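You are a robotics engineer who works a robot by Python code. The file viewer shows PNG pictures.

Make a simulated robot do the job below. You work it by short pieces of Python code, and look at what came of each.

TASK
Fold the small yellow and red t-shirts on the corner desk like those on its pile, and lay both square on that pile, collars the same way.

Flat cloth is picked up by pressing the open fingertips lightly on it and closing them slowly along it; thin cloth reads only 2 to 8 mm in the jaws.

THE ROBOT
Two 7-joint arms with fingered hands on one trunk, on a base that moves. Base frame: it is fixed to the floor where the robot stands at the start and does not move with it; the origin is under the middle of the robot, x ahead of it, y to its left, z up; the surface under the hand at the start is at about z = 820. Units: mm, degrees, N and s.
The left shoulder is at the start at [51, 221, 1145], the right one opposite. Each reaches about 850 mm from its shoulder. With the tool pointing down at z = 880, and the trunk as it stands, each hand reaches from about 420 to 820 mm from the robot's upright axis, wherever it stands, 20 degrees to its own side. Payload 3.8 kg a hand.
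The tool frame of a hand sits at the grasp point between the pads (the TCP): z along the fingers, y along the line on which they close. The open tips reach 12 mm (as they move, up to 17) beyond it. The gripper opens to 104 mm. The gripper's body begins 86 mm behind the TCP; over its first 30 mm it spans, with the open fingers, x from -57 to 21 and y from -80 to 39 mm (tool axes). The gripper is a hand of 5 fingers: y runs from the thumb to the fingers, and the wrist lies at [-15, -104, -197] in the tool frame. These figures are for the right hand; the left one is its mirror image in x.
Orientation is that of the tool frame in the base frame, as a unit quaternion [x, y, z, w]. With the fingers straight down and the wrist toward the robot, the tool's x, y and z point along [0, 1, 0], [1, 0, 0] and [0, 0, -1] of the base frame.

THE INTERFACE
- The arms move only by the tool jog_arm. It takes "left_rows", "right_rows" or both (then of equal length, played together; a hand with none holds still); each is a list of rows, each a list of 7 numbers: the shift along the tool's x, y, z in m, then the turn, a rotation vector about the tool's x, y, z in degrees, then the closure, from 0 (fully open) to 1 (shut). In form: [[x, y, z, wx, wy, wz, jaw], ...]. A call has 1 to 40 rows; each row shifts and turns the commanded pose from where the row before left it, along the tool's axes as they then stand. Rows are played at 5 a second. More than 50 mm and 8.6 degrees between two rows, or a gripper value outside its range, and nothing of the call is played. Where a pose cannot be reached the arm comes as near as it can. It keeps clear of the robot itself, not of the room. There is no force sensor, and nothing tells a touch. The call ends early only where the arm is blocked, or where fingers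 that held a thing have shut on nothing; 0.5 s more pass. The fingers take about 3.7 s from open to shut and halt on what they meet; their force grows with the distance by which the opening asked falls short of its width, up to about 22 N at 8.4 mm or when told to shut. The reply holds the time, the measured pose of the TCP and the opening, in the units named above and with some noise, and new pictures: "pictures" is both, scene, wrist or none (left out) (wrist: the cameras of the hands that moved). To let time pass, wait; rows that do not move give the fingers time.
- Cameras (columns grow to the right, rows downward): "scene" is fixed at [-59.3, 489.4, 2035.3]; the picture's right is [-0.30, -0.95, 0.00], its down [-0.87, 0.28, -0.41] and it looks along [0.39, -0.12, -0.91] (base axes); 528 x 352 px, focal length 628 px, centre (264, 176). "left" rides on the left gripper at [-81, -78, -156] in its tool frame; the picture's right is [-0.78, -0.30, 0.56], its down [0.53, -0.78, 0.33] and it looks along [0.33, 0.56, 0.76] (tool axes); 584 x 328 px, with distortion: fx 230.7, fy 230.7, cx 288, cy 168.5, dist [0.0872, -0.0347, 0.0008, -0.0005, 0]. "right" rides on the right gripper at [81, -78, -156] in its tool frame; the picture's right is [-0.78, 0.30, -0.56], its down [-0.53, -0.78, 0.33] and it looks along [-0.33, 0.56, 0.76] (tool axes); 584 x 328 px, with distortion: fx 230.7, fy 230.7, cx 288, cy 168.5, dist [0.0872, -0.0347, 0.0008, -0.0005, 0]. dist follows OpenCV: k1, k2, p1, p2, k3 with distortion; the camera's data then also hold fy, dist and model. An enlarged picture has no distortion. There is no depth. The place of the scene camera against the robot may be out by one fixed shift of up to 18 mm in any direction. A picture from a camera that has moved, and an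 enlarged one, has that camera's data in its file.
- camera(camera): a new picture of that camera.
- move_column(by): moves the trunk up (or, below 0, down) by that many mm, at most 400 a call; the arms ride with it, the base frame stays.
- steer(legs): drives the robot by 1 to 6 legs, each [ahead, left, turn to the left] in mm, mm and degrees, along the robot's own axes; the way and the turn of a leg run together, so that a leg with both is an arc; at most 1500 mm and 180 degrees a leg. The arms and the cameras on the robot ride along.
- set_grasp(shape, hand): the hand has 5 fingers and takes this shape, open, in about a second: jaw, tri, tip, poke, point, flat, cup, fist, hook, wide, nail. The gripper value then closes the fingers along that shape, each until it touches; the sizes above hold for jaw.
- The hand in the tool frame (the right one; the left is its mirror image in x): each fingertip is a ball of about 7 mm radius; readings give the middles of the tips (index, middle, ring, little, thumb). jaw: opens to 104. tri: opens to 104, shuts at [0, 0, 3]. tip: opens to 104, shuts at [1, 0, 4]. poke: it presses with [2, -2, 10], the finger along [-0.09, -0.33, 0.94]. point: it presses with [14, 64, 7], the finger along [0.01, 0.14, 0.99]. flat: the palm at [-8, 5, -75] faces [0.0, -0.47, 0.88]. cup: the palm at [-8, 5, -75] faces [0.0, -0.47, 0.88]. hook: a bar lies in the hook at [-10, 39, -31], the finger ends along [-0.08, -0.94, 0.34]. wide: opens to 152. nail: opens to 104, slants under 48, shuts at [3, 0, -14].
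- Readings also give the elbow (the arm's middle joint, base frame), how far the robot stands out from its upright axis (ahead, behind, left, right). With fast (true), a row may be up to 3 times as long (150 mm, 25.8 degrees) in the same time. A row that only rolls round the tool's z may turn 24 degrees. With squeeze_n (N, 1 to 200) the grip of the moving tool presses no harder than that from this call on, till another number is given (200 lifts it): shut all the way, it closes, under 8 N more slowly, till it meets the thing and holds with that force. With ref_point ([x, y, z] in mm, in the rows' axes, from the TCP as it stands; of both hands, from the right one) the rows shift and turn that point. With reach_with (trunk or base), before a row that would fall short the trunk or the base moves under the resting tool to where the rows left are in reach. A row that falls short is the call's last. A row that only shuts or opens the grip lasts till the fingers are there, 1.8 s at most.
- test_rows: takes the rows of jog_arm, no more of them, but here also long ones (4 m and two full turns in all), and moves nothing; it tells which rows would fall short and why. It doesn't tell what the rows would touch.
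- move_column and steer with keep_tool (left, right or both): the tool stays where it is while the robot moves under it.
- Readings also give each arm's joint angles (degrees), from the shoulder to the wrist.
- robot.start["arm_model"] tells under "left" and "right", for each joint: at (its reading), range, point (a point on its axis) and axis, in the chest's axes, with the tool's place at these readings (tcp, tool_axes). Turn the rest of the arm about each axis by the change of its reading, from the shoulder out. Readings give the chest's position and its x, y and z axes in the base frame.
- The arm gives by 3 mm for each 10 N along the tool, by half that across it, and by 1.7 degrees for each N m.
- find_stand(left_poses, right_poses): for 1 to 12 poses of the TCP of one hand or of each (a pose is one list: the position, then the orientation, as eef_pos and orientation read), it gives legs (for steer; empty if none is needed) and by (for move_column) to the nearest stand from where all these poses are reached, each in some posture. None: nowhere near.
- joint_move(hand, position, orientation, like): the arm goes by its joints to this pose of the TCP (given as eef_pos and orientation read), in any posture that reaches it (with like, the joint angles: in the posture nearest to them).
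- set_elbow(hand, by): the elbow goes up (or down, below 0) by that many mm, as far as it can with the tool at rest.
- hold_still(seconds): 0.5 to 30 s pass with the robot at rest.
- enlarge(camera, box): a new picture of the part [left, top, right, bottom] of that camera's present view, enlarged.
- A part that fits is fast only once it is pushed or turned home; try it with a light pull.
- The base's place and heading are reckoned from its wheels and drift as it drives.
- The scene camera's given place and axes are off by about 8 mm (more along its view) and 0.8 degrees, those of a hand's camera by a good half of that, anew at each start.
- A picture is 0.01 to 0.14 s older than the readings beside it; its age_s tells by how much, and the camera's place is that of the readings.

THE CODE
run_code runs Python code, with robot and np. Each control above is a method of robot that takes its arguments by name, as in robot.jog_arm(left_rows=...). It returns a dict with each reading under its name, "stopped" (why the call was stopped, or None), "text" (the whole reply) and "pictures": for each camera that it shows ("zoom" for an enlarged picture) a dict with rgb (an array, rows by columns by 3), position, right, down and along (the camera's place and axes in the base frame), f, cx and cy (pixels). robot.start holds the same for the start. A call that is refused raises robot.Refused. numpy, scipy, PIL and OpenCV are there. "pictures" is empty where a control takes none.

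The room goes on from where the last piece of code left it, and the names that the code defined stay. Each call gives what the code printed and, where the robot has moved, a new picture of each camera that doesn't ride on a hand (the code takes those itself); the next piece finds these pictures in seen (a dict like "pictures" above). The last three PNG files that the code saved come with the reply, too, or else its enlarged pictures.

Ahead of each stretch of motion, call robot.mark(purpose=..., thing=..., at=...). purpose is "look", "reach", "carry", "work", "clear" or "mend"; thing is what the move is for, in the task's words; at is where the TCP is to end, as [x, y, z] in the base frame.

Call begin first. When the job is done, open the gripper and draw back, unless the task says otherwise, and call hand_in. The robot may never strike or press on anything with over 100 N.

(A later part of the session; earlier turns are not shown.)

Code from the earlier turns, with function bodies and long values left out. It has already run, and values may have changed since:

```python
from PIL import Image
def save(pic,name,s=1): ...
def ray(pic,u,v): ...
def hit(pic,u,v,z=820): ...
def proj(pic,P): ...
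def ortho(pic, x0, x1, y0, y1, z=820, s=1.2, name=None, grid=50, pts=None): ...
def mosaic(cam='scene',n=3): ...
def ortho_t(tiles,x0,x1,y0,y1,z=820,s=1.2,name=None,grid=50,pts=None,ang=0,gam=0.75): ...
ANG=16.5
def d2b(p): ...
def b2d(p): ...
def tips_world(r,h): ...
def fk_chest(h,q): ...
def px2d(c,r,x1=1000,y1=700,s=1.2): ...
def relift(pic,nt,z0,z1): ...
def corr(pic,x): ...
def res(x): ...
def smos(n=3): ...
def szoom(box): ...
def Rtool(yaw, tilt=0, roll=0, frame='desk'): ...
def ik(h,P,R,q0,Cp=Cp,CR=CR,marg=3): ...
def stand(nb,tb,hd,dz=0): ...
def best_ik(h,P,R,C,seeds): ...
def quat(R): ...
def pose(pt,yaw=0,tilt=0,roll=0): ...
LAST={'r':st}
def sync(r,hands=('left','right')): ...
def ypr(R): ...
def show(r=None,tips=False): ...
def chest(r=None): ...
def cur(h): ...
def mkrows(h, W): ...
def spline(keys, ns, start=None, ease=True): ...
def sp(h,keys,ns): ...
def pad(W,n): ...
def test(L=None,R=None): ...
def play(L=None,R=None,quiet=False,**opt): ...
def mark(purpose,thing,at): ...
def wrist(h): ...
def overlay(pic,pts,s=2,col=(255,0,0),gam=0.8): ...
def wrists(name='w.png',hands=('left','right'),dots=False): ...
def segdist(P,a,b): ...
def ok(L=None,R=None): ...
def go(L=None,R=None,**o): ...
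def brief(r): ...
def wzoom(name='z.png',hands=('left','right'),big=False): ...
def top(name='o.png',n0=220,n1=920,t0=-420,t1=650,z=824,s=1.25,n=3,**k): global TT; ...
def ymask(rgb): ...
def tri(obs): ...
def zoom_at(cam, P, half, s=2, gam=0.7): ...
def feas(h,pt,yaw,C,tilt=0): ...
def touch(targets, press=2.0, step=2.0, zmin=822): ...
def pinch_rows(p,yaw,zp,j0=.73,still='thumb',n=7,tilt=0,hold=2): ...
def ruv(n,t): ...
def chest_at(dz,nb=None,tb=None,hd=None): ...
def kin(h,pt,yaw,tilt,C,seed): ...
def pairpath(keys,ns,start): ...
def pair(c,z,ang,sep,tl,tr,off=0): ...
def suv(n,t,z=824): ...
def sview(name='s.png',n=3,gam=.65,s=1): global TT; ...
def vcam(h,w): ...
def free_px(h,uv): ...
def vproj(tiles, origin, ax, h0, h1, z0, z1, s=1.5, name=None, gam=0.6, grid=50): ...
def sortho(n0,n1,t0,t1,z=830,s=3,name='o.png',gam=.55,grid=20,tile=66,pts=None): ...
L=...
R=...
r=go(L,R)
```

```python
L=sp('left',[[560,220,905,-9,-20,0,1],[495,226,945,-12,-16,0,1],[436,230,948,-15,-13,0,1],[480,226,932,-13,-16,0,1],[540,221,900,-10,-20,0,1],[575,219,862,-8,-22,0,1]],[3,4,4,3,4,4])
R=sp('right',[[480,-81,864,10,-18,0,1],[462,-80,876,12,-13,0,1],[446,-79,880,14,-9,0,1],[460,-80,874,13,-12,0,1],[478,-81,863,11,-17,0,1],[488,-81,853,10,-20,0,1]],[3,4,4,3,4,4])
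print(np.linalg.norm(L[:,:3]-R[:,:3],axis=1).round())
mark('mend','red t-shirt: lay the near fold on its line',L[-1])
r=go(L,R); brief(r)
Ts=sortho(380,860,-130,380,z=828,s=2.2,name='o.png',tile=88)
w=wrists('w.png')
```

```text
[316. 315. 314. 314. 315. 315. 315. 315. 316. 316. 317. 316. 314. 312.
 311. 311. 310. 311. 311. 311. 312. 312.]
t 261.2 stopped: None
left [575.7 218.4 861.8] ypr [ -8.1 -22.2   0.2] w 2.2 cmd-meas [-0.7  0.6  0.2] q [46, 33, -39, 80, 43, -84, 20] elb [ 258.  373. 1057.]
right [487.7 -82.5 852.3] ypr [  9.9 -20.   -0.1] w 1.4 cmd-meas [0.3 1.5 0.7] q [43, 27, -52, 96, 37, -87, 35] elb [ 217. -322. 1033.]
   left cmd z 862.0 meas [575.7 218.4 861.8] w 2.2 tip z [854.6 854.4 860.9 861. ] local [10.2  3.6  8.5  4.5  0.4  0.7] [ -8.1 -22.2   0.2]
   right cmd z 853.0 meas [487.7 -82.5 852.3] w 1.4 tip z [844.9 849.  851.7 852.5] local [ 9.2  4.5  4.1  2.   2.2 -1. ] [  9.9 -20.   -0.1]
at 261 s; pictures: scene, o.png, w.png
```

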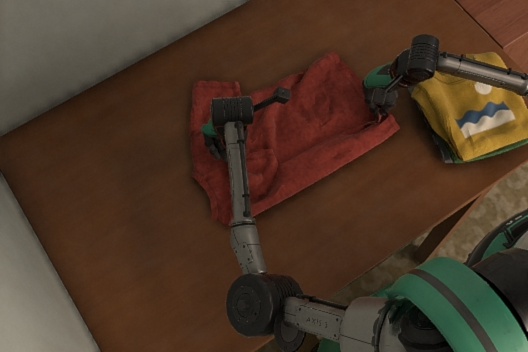

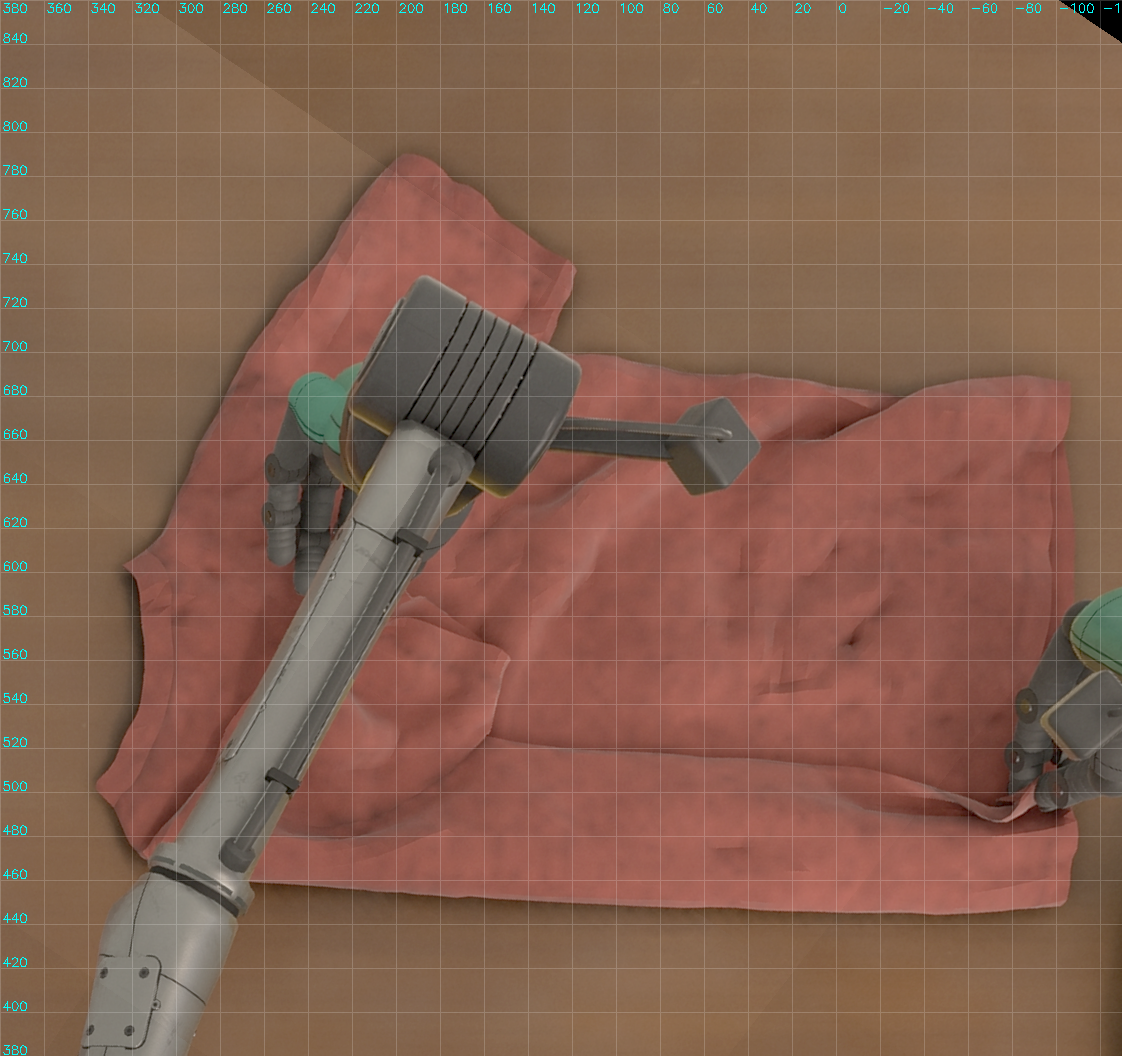

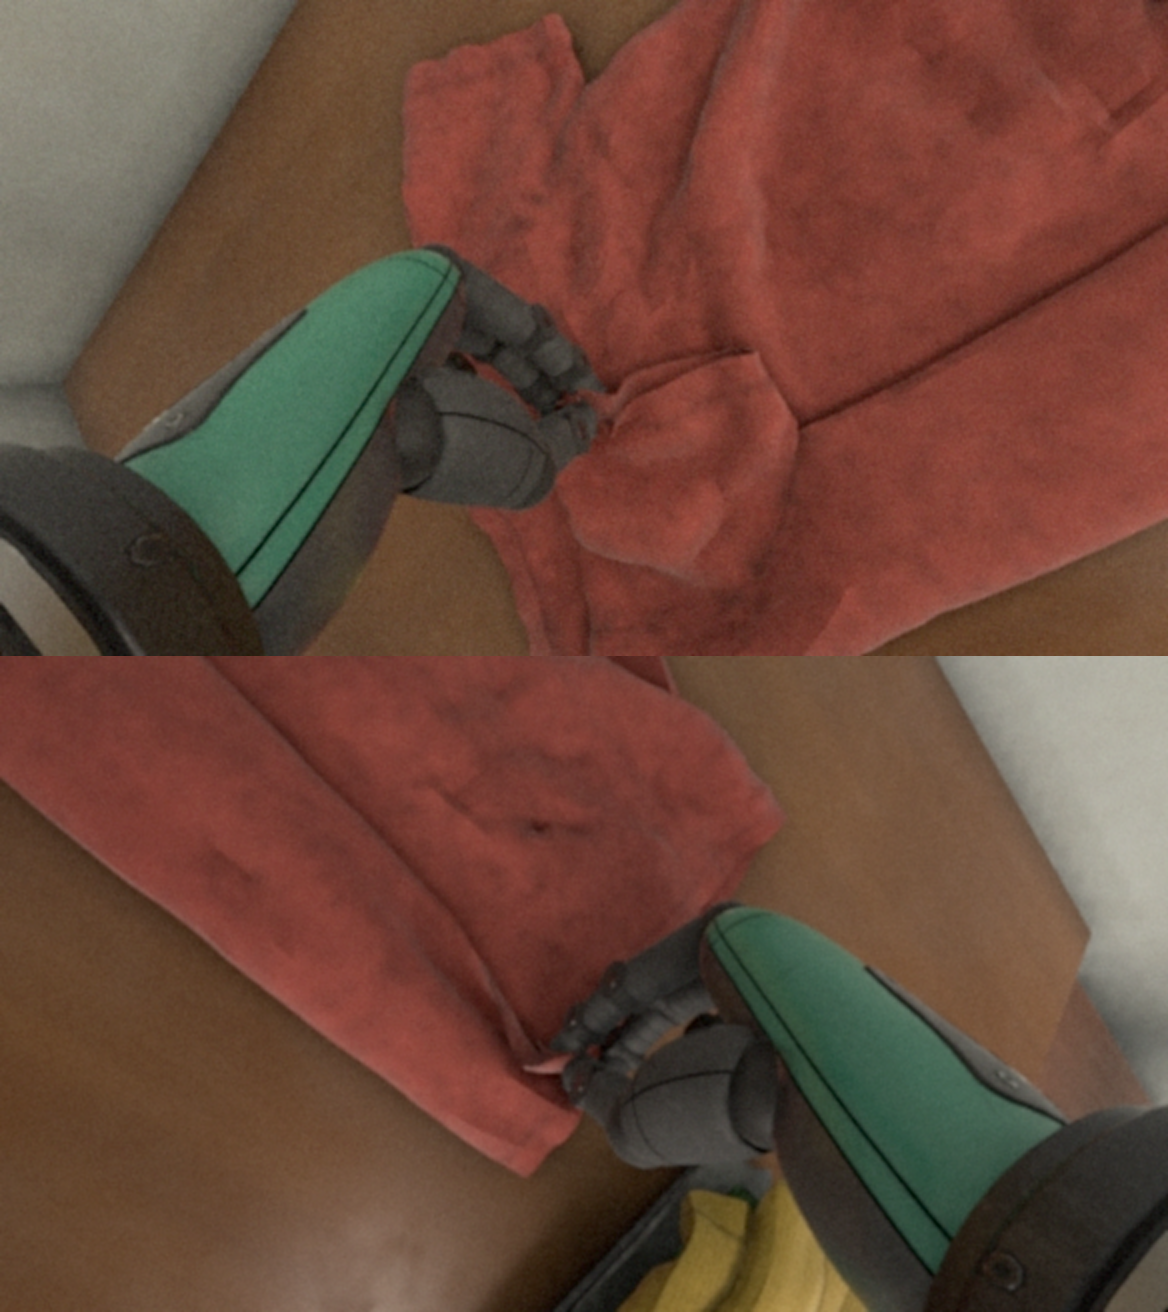

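```python
for dz in (80,40,0,-30,-60):
    C=chest_at(dz)
    out=[]
    for h,pt,yaw,tl in (('left',[778,196,831],-10,-2),('left',[778,196,831],-10,3),('right',[675,-84,829.5],10,-2),('right',[675,-84,829.5],0,2),('left',[485,215,860],-10,28),('right',[575,-84,855],10,25),('left',[640,205,950],-10,10)):
        e,q=feas(h,pt,yaw,C,tl); out.append('%s %.1f q4=%d q6=%d'%(h[0],e,q[3],q[5]))
    print(dz,out)
print(robot.start['arm_model']['left']['range'])
a=zoom_at('scene',[770,190,826],33,s=1.5)[1]; b=zoom_at('scene',[670,-80,826],33,s=1.5)[1]
Image.fromarray(np.vstack([a,b])).save('z.png')
```

```text
80 ['l 21.5 q4=10 q6=-35', 'l 11.6 q4=10 q6=-30', 'r 0.0 q4=53 q6=-58', 'r 0.0 q4=58 q6=-58', 'l 0.0 q4=124 q6=-33', 'r 0.0 q4=101 q6=-42', 'l 0.0 q4=97 q6=-70']
40 ['l 4.9 q4=11 q6=-43', 'l 0.0 q4=28 q6=-47', 'r 0.0 q4=63 q6=-66', 'r 0.0 q4=68 q6=-66', 'l 0.0 q4=132 q6=-40', 'r 0.0 q4=109 q6=-50', 'l 0.0 q4=102 q6=-77']
0 ['l 0.0 q4=33 q6=-59', 'l 0.0 q4=44 q6=-57', 'r 0.0 q4=71 q6=-74', 'r 0.0 q4=75 q6=-73', 'l 0.0 q4=139 q6=-47', 'r 0.0 q4=115 q6=-57', 'l 0.0 q4=105 q6=-84']
-30 ['l 0.0 q4=42 q6=-66', 'l 0.0 q4=51 q6=-63', 'r 0.0 q4=75 q6=-79', 'r 0.0 q4=80 q6=-79', 'l 13.0 q4=140 q6=-46', 'r 0.0 q4=119 q6=-63', 'l 0.0 q4=107 q6=-89']
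-60 ['l 0.0 q4=49 q6=-71', 'l 0.0 q4=57 q6=-69', 'r 0.0 q4=79 q6=-84', 'r 0.0 q4=83 q6=-83', 'l 31.4 q4=140 q6=-41', 'r 0.0 q4=123 q6=-68', 'l 0.0 q4=108 q6=-93']
[[-66.0, 170.0], [-23.0, 147.0], [-147.0, 147.0], [2.0, 144.0], [-164.0, 164.0], [-115.0, 115.0], [-172.0, 172.0]]
at 261 s; pictures: z.png
```

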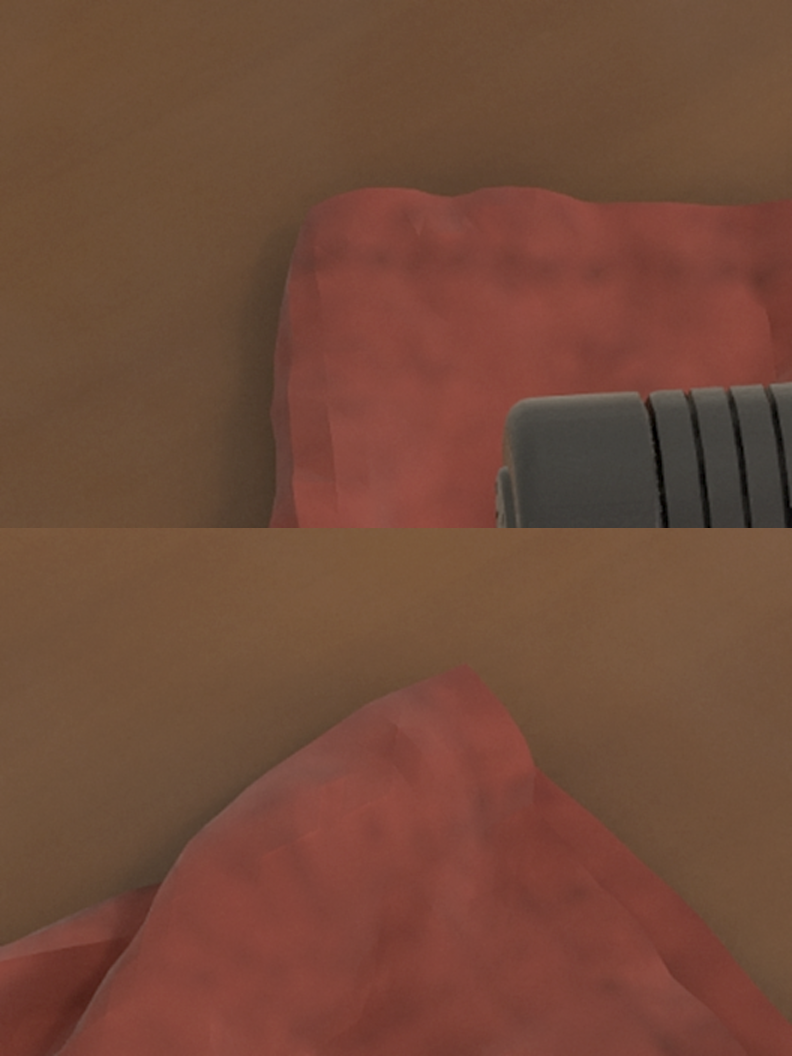

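```python
L=sp('left',[[586,219,856,-8,-22,0,1],[596,219,853,-8,-22,0,.9],[608,218,852,-8,-21,0,.8],[622,216,858,-8,-19,0,.76],[665,208,905,-12,-9,0,.70],[722,197,940,-16,0,0,.68]],[2,2,2,2,4,4])
R=sp('right',[[492,-81,849,10,-20,0,1],[502,-81,847,10,-20,0,.9],[514,-81,846,10,-19,0,.8],[530,-81,850,10,-17,0,.76],[575,-82,905,8,-9,0,.66],[630,-84,955,5,0,0,.6]],[2,2,2,2,4,4])
mark('clear','red t-shirt: let go of the near flap',L[9])
r=go(L[:10],R[:10],quiet=True)
print(r['stopped'])
if r['stopped'] is None:
    mark('reach','red t-shirt: far sleeve tip and hem corner',[722,197,875])
    r=go(L[10:],R[10:],quiet=True)
    r=robot.move_column(by=-65); sync(r); show(r)
Ts=sortho(380,860,-130,380,z=828,s=2.2,name='o.png',tile=88)
w=wrists('w.png')
```

```text
None
t 266.9 stopped: None
left [722.6 197.  876.8] ypr [-15.9  -0.1   0.1] w 33.9 cmd-meas [0. 0. 0.] q [57, 20, -25, 66, 32, -70, 0] elb [ 314.  315. 1002.]
right [629.6 -86.1 890. ] ypr [ 5.  -0.3  0.1] w 42.0 cmd-meas [0. 0. 0.] q [50, 14, -34, 88, 19, -83, 26] elb [ 265. -265.  965.]
at 267 s; pictures: scene, o.png, w.png
```

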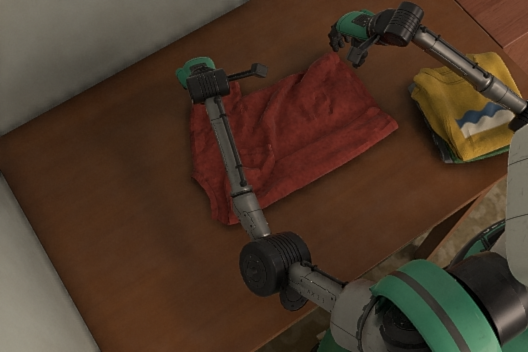

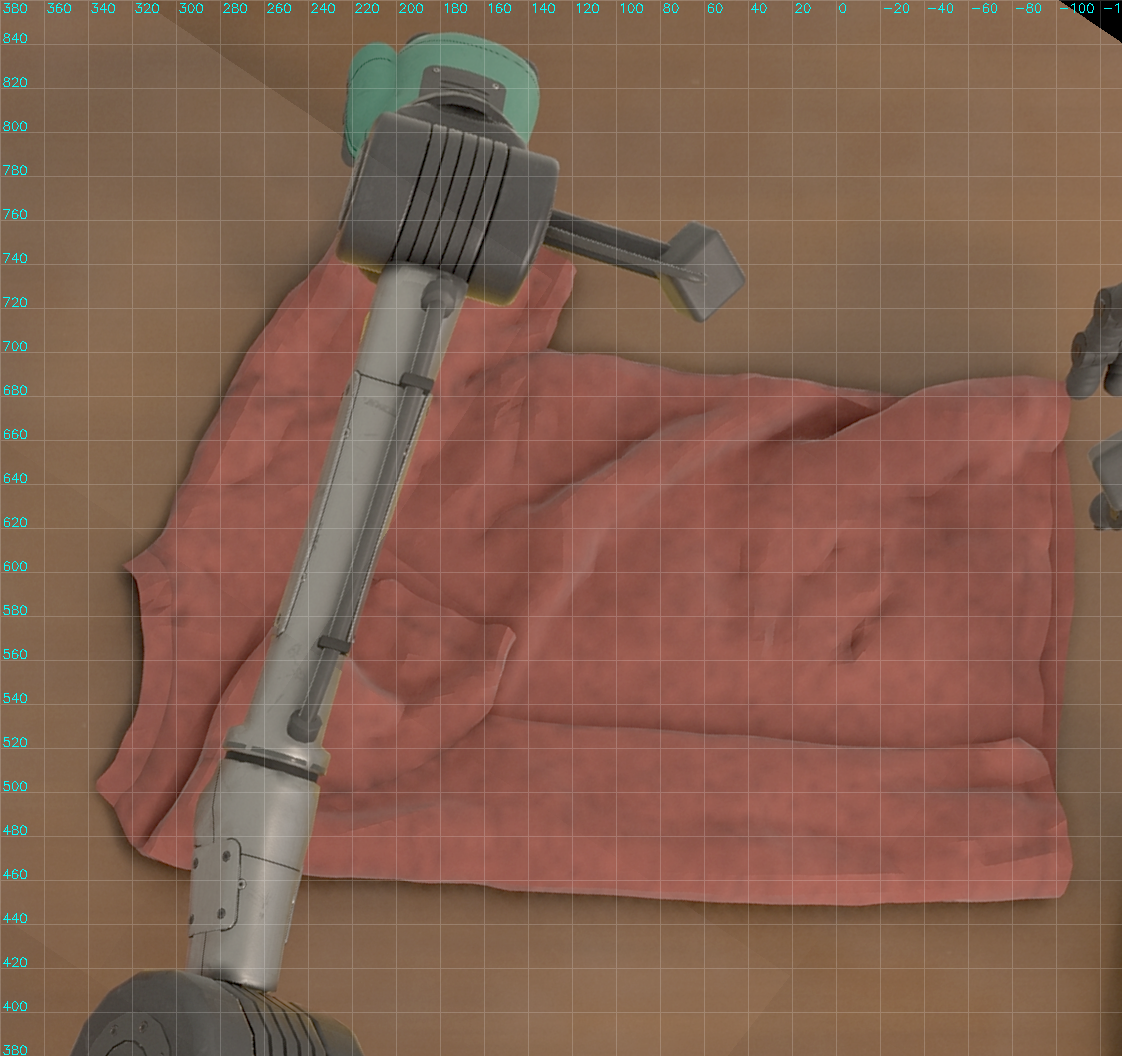

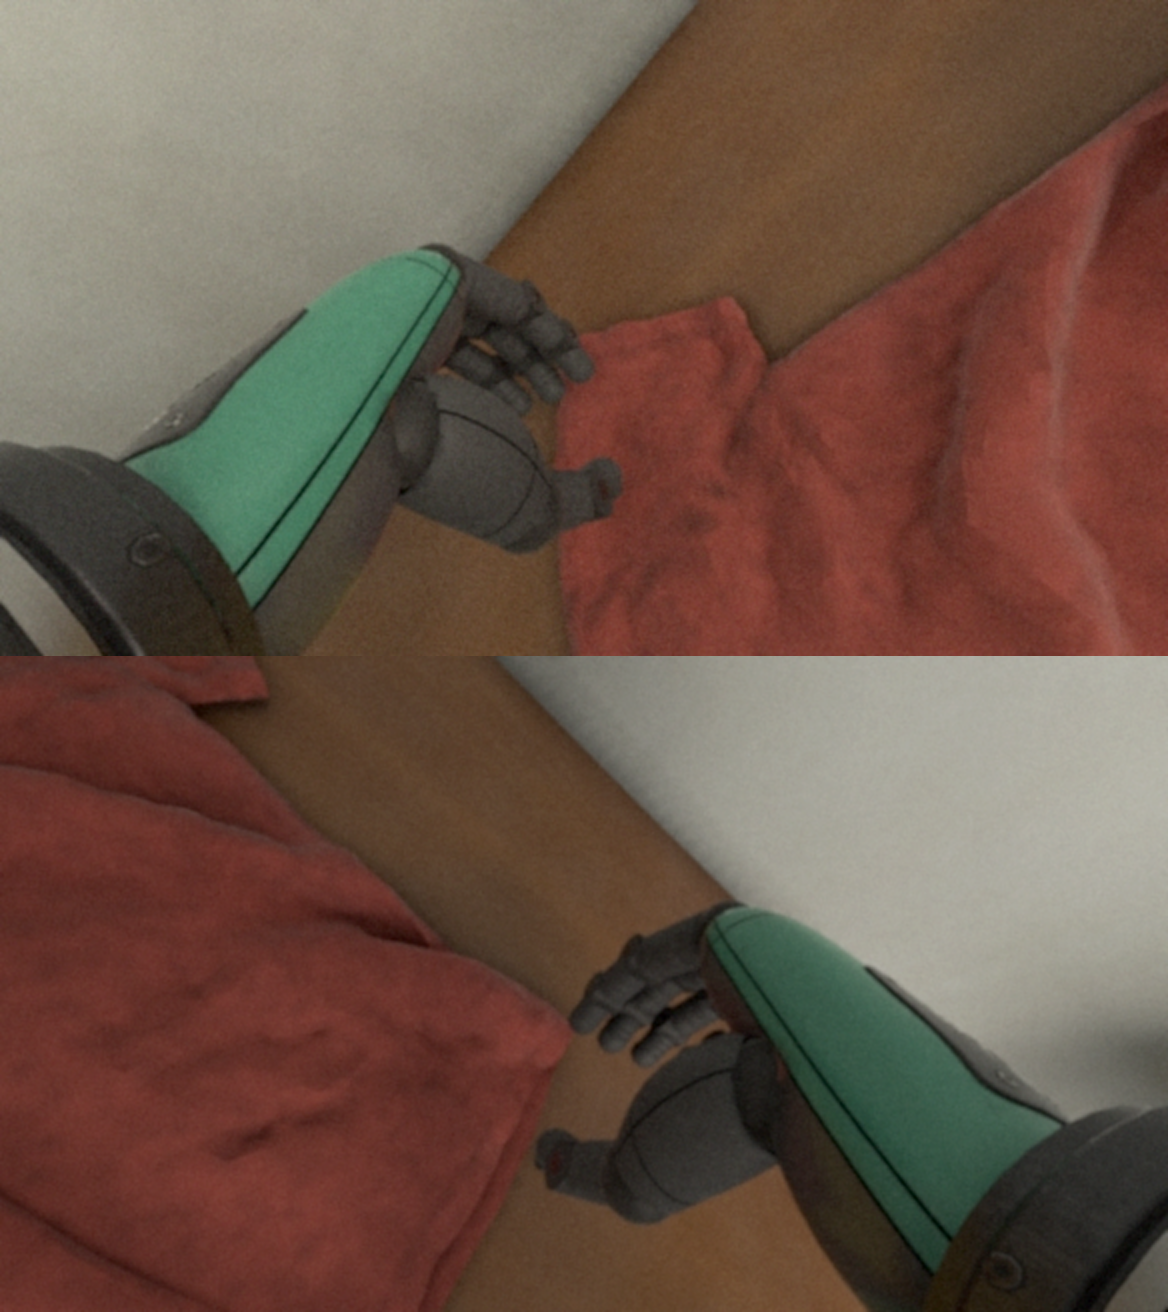

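```python
zs,a=zoom_at('scene',[670,-80,830],33,s=1.5)
zr,b=zoom_at('right',[670,-80,830],70,s=1.5)
print(zs['rgb'].shape,zr['rgb'].shape,a.shape,b.shape)
W=max(a.shape[1],b.shape[1]); padw=lambda x:np.pad(x,((0,0),(0,W-x.shape[1]),(0,0)))
Image.fromarray(np.vstack([padw(a),padw(b)])).save('z.png')
zl,c=zoom_at('left',[765,180,826],70,s=1.5)
i1=ortho_t(zl,700,820,100,260,z=826,s=4,ang=ANG,grid=20,gam=.6)
i2=ortho_t(zr,600,720,-140,20,z=830,s=4,ang=ANG,grid=20,gam=.6)
Image.fromarray(np.hstack([i1,i2])).save('o.png')
```

```text
(352, 528, 3) (327, 584, 3) (528, 792, 3) (490, 876, 3)
at 267 s; pictures: z.png, o.png
```

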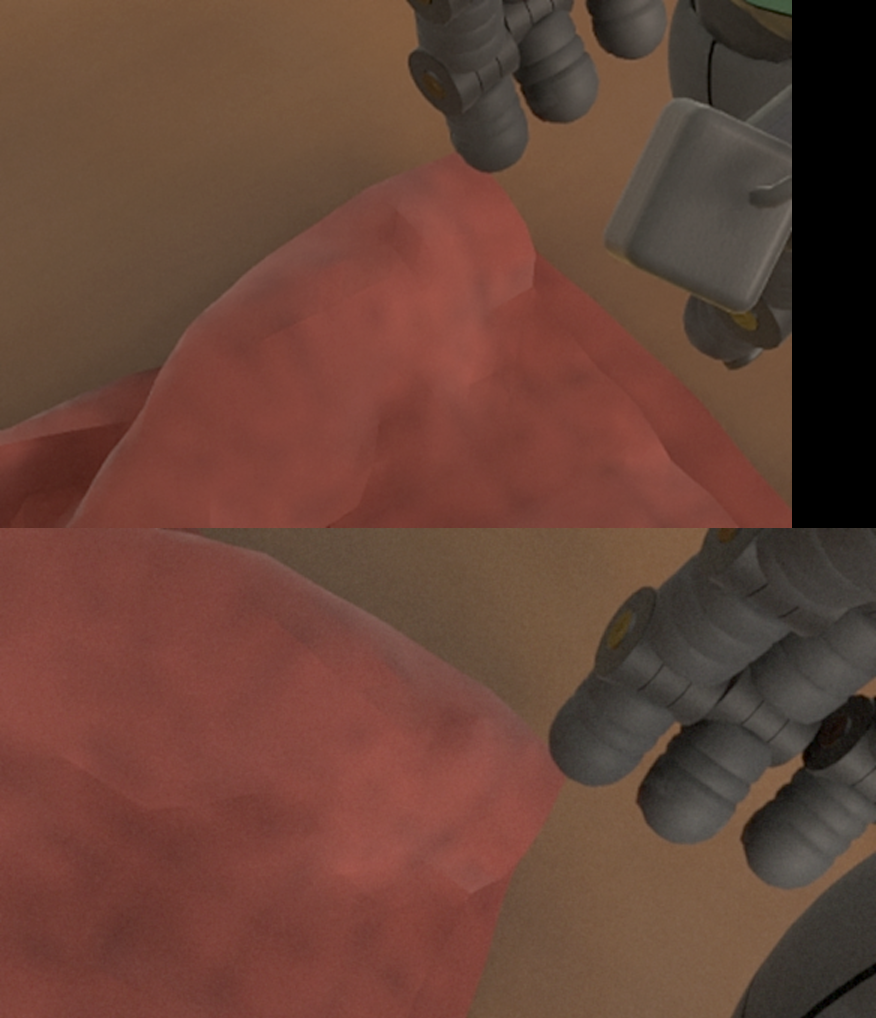

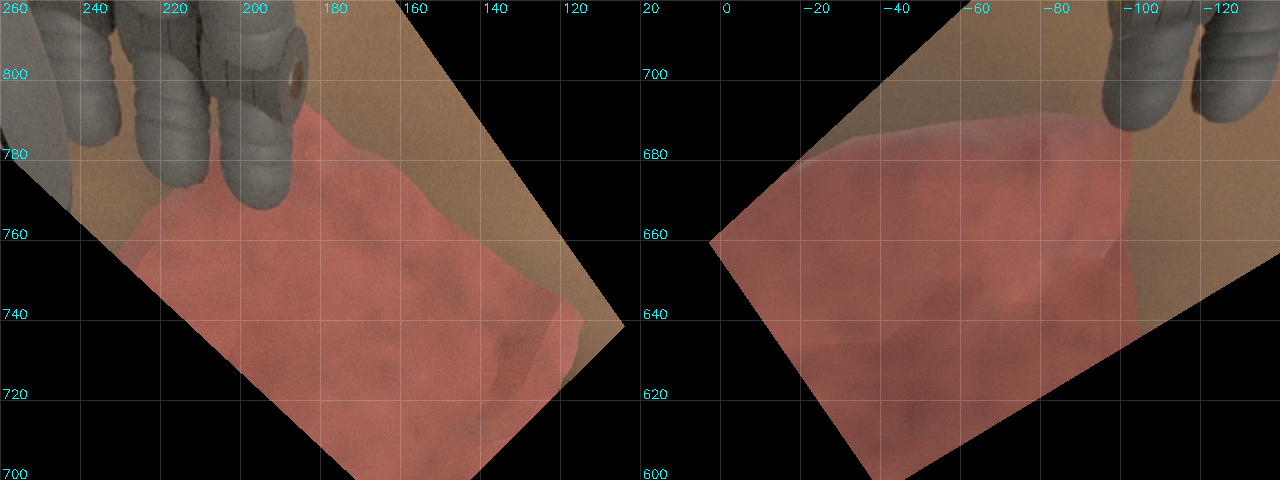

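```python
L=sp('left',[[762,189,864,-23,-2,0,.71],[774,186,842,-25,-2,0,.72],[774,186,830.5,-25,-2,0,.72]],[3,2,3])
R=sp('right',[[668,-80,876,3,-2,0,.65],[678,-77,850,3,-2,0,.67],[678,-77,829.5,3,-2,0,.67]],[3,2,3])
mark('reach','red t-shirt: far sleeve tip and hem corner',L[-1])
r=go(L,R); brief(r)
z=wzoom('z.png')
```

```text
left hand would fall short: row 6 (row 6: the arm is stretched; short by 6.0 mm and 0.0 degrees; the last pose is in reach with the trunk moved by -100.0 mm; with reach_with the robot looks for a place from which the rows are in reach)
Traceback (most recent call last):
  File "code104", line 4, in <module>
    r=go(L,R); brief(r)
  File "code13", line 17, in go
    if not ok(L,R): raise RuntimeError('not played')
                    ^^^^^^^^^^^^^^^^^^^^^^^^^^^^^^^^
RuntimeError: not played
at 267 s; pictures: scene
```

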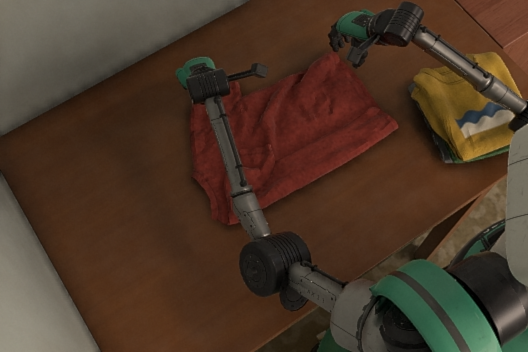

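```python
L=sp('left',[[773,187,877,-22,-1,0,.72]],[4])
R=sp('right',[[678,-77,884,3,-2,0,.67]],[4])
mark('reach','red t-shirt: far sleeve tip and hem corner',[773,187,830.5])
r=go(L,R,quiet=True)
r=robot.move_column(by=-25); sync(r); show(r)
L=sp('left',[[773,187,830.5,-22,-1,0,.72]],[4])
R=sp('right',[[678,-77,829.5,3,-2,0,.67]],[4])
print(ok(L,R))
z=wzoom('z.png',big=True)
```

```text
t 269.3 stopped: None
left [771.8 186.8 851.1] ypr [-22.1  -0.8   0.1] w 30.5 cmd-meas [0. 0. 0.] q [70, 9, -15, 40, 28, -65, -18] elb [ 356.  263. 1021.]
right [678.1 -77.6 859.6] ypr [ 2.7 -1.9  0.2] w 32.5 cmd-meas [0. 0. 0.] q [55, 3, -27, 73, 11, -81, 20] elb [ 293. -214.  953.]
True
at 269 s; pictures: scene, z.png
```

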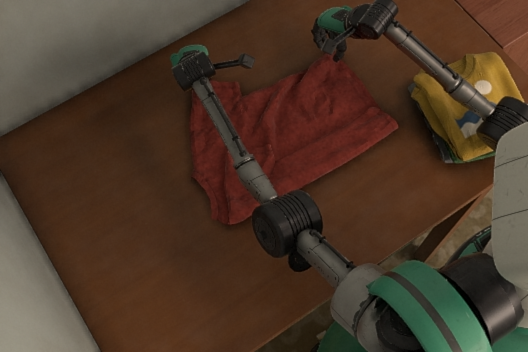

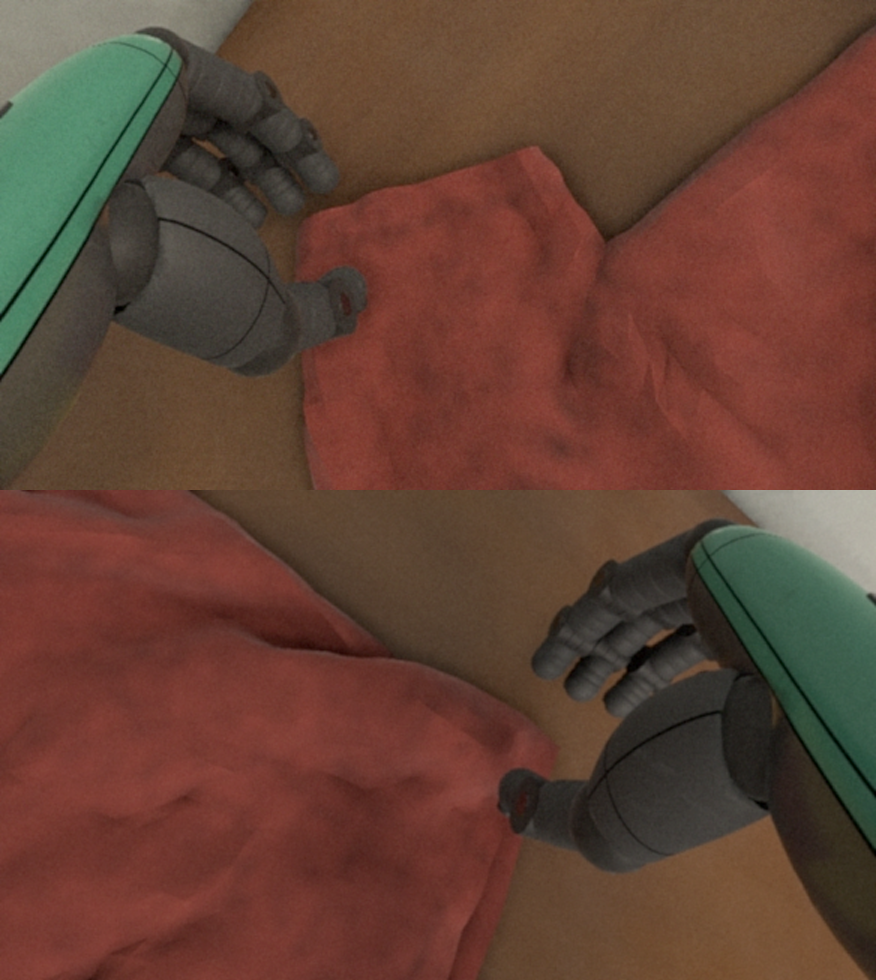

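```python
def landing(h,W,pic,zc):
    r=LAST['r']; loc=np.array(r[h+'_fingertips']); Rm=Rtool(*W[3:6]); P=b2d(d2b(W[:3])+loc@Rm.T) if False else np.array([b2d(d2b(W[:3])+Rm@l) for l in loc])
    return P
ims=[]
for h,W,box,zc in(('left',L[-1],(720,830,130,260),825),('right',R[-1],(620,730,-140,-10),828)):
    P=landing(h,W,z[h],zc); print(h,P.round(1))
    ims.append(ortho_t(z[h],*box,z=zc,s=4.5,ang=ANG,grid=20,gam=.6,pts=P))
Image.fromarray(np.hstack(ims)).save('o.png')
```

```text
left [[790.1 173.2 826.3]
 [795.9 189.1 826.3]
 [804.1 205.6 830.5]
 [811.6 216.7 842.3]
 [752.4 195.3 828.7]]
right [[ 701.5  -69.9  824.5]
 [ 702.3  -86.6  825.2]
 [ 704.4 -104.2  828.4]
 [ 707.  -118.3  840.7]
 [ 652.6  -77.8  826.3]]
at 269 s; pictures: o.png
```

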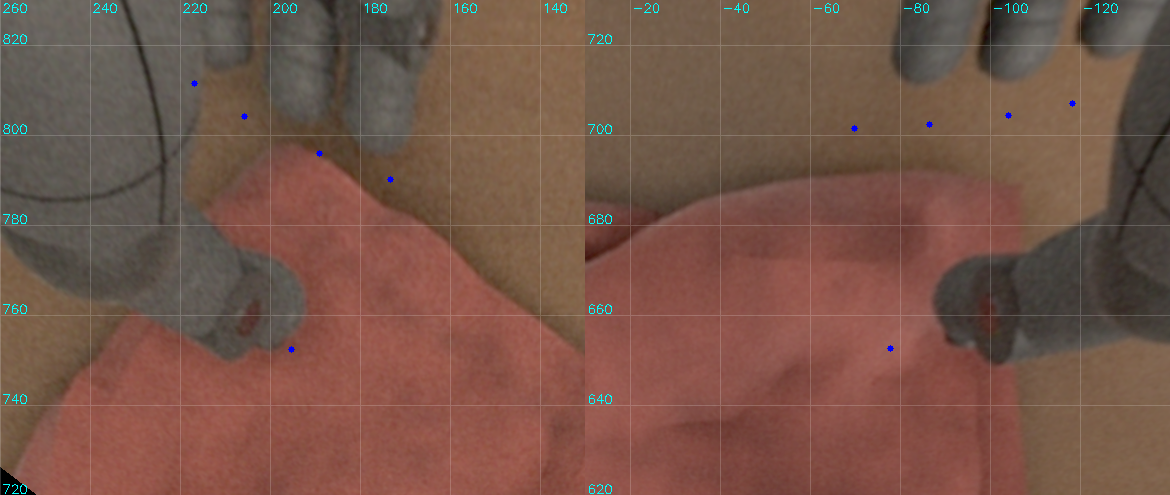

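```python
L=sp('left',[[774,186.5,830.5,-22,-1,0,.72]],[4])
R=sp('right',[[678,-77,829.5,3,-2,0,.67]],[4])
r=go(L,R,quiet=True); brief(r)
L=pinch_rows([774,186.5],-22,830.5,j0=.72,still='thumb',n=8,tilt=-1)
R=pinch_rows([678,-77],3,829.5,j0=.67,still='thumb',n=8,tilt=-2)
mark('reach','red t-shirt: pinch the far sleeve tip and hem corner',L[-1])
r=go(L,R,quiet=True); brief(r)
z=wzoom('z.png',big=True)
```

```text
left cmd z 830.5 meas [774.7 185.8 833.5] w 30.8 tip z [829.4 829.4 833.6 832. ] local [ 21.1   3.8  20.5   3.8 -22.    1.8] [-22.1  -0.7   0. ]
   right cmd z 829.5 meas [678.7 -76.4 832.2] w 32.8 tip z [827.4 828.1 831.5 828.7] local [ 24.    4.2  23.9   3.5 -25.3   4.1] [ 3.2 -1.4 -0.2]
   left cmd z 830.5 meas [758.5 193.2 833. ] w 5.3 tip z [828.7 830.4 833.2 834.1] local [10.6  4.2  7.7  2.5 -1.2 -1.1] [-22.1  -0.6  -0.2]
   right cmd z 829.5 meas [658.4 -78.1 831.3] w 7.0 tip z [826.6 827.7 830.7 832.1] local [13.4  4.4  9.   3.4 -0.2 -0.8] [ 3.2 -1.3  0.1]
at 273 s; pictures: scene, z.png
```

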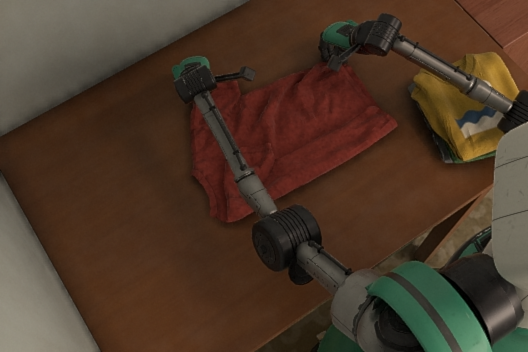

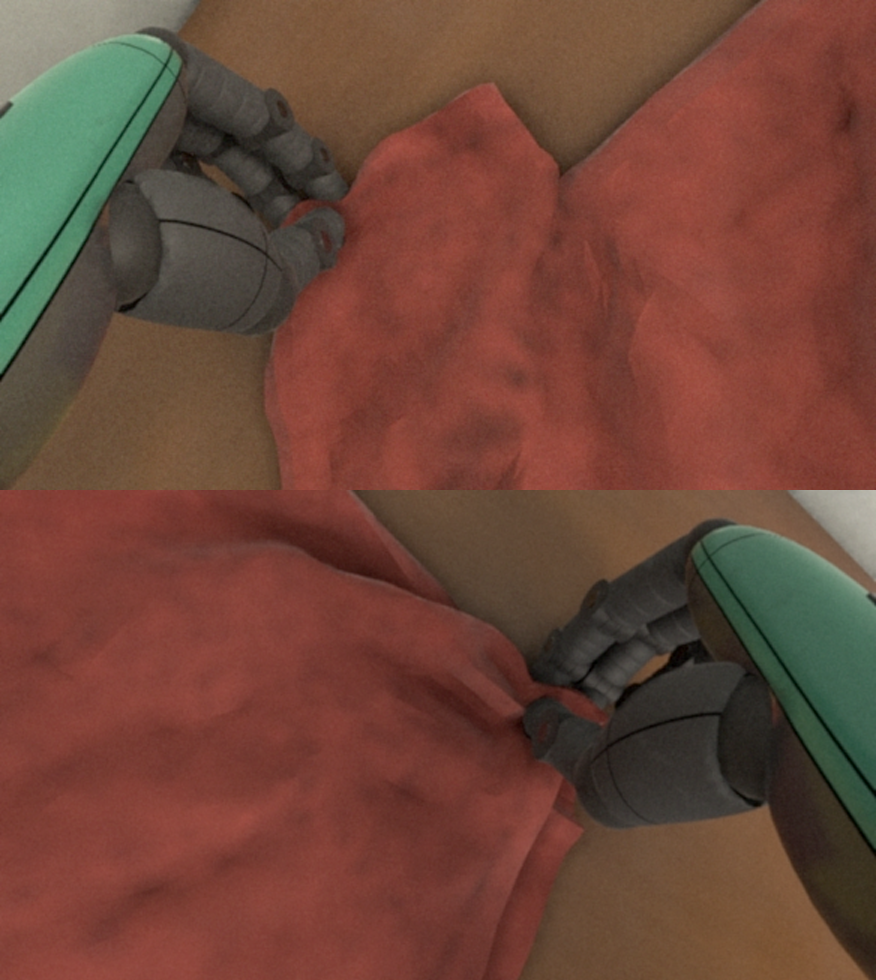

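```python
L=sp('left',[[752,198,862,-21,2,0,1],[718,208,912,-18,9,0,1],[665,215,942,-15,16,0,1]],[3,4,4])
R=sp('right',[[660,-80,842,3,1,0,1],[656,-83,858,4,7,0,1],[643,-85,872,5,13,0,1]],[3,4,4])
print(np.linalg.norm(L[:,:3]-R[:,:3],axis=1).round())
mark('work','red t-shirt: fold the far side in',[528,220,862])
r=go(L,R,quiet=True); brief(r)
Ts=sortho(380,860,-130,380,z=828,s=2.2,name='o.png',tile=88)
w=wrists('w.png')
```

```text
[290. 292. 294. 296. 298. 300. 302. 304. 306. 307. 309.]
   left cmd z 942.0 meas [666.7 214.8 941.4] w 3.9 tip z [940.3 940.5 942.2 940.7] local [10.6  4.2  8.1  3.3 -1.2  0.4] [-14.9  16.1   0.1]
   right cmd z 872.0 meas [644.1 -85.2 870.5] w 3.6 tip z [869.1 869.1 871.8 870.3] local [12.   4.2  7.4  3.2  0.1  0.2] [ 5.  13.1 -0.3]
at 277 s; pictures: scene, o.png, w.png
```

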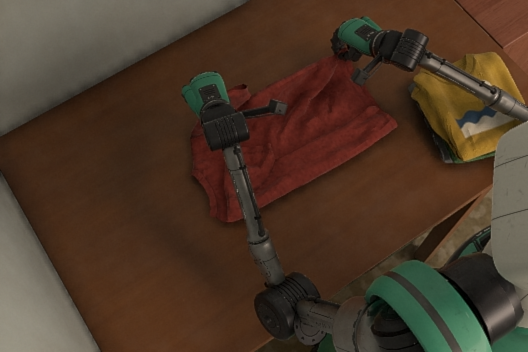

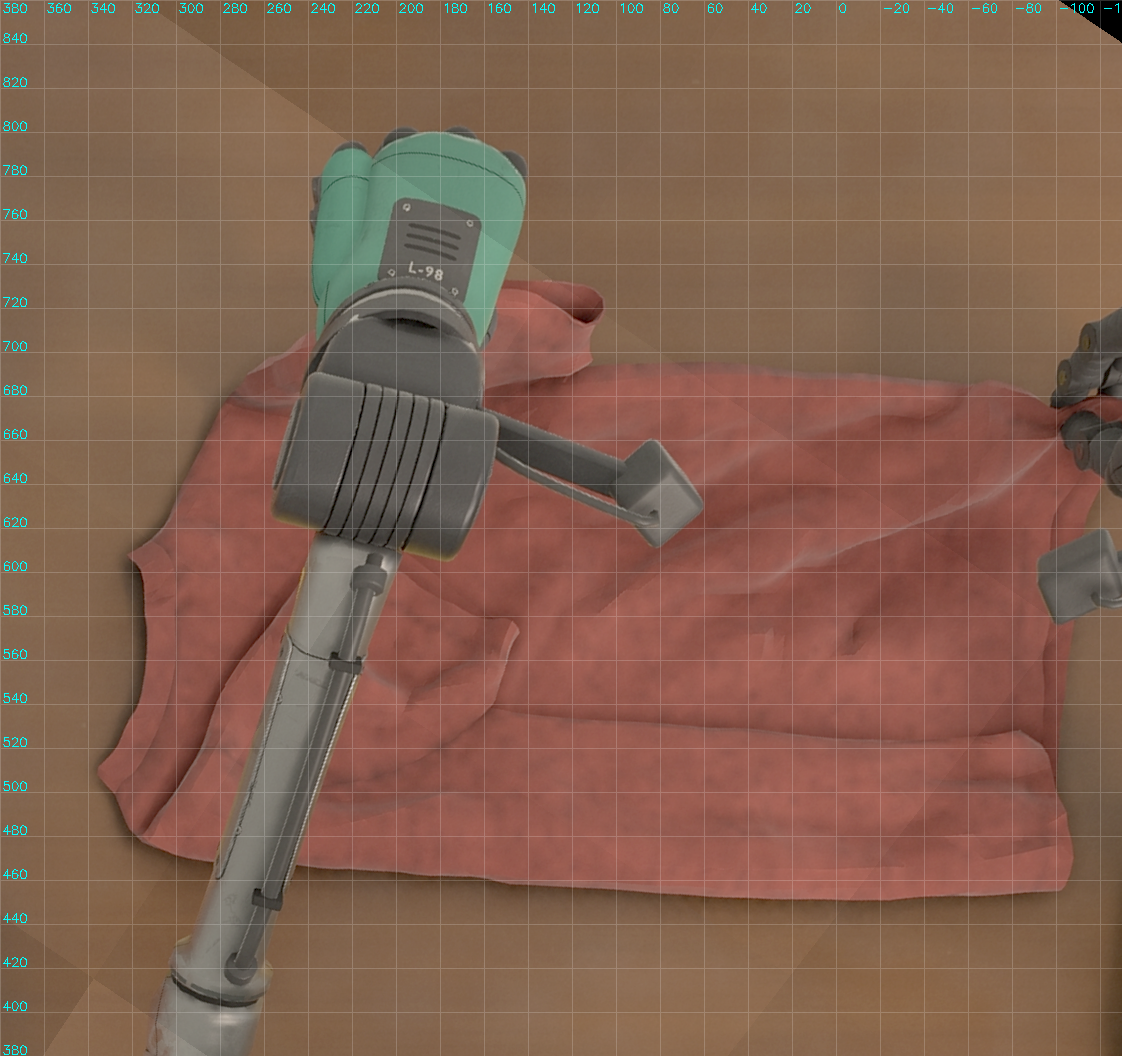

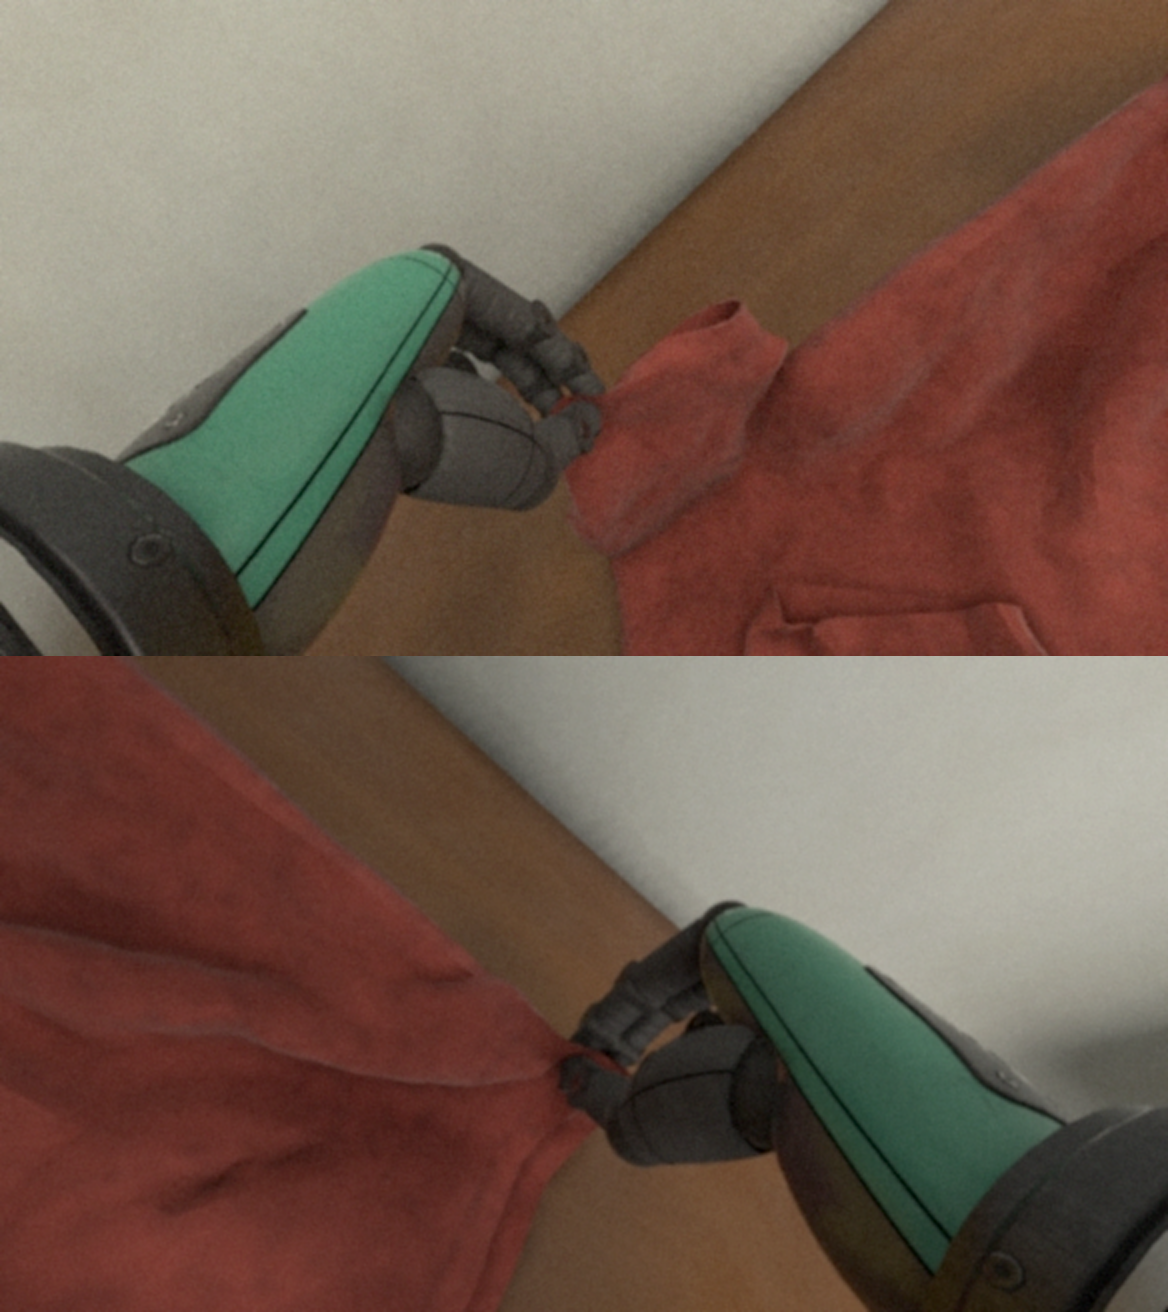

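```python
L=sp('left',[[615,220,945,-13,21,0,1],[562,223,918,-11,26,0,1],[532,224,870,-10,28,0,1]],[3,4,4])
R=sp('right',[[622,-86,876,6,19,0,1],[602,-87,867,7,24,0,1],[590,-87,855,8,27,0,1]],[3,4,4])
print(np.linalg.norm(L[:,:3]-R[:,:3],axis=1).round())
mark('work','red t-shirt: fold the far side in',L[-1])
r=go(L,R); brief(r)
Ts=sortho(380,760,-130,380,z=830,s=2.2,name='o.png',tile=88)
w=wrists('w.png')
```

```text
[311. 312. 314. 315. 316. 316. 317. 317. 317. 317. 317.]
t 279.8 stopped: None
left [532.7 223.5 869.8] ypr [-10.2  27.8  -0.2] w 3.9 cmd-meas [-0.7  0.5  0.2] q [-4, 17, 4, 133, 17, -55, 3] elb [ 61. 328. 856.]
right [590.9 -87.1 853.2] ypr [ 8.4 26.8 -0.1] w 2.5 cmd-meas [-0.9  0.1  1.8] q [30, 30, -39, 114, -1, -57, 42] elb [ 173. -338.  899.]
   left cmd z 870.0 meas [532.7 223.5 869.8] w 3.9 tip z [871.1 870.6 871.2 869.9] local [10.6  4.2  8.1  3.3  0.5  0.1] [-10.2  27.8  -0.2]
   right cmd z 855.0 meas [590.9 -87.1 853.2] w 2.5 tip z [854.7 853.3 855.3 853.6] local [12.8  4.8  5.7  2.8  1.1  0.1] [ 8.4 26.8 -0.1]
at 280 s; pictures: scene, o.png, w.png
```

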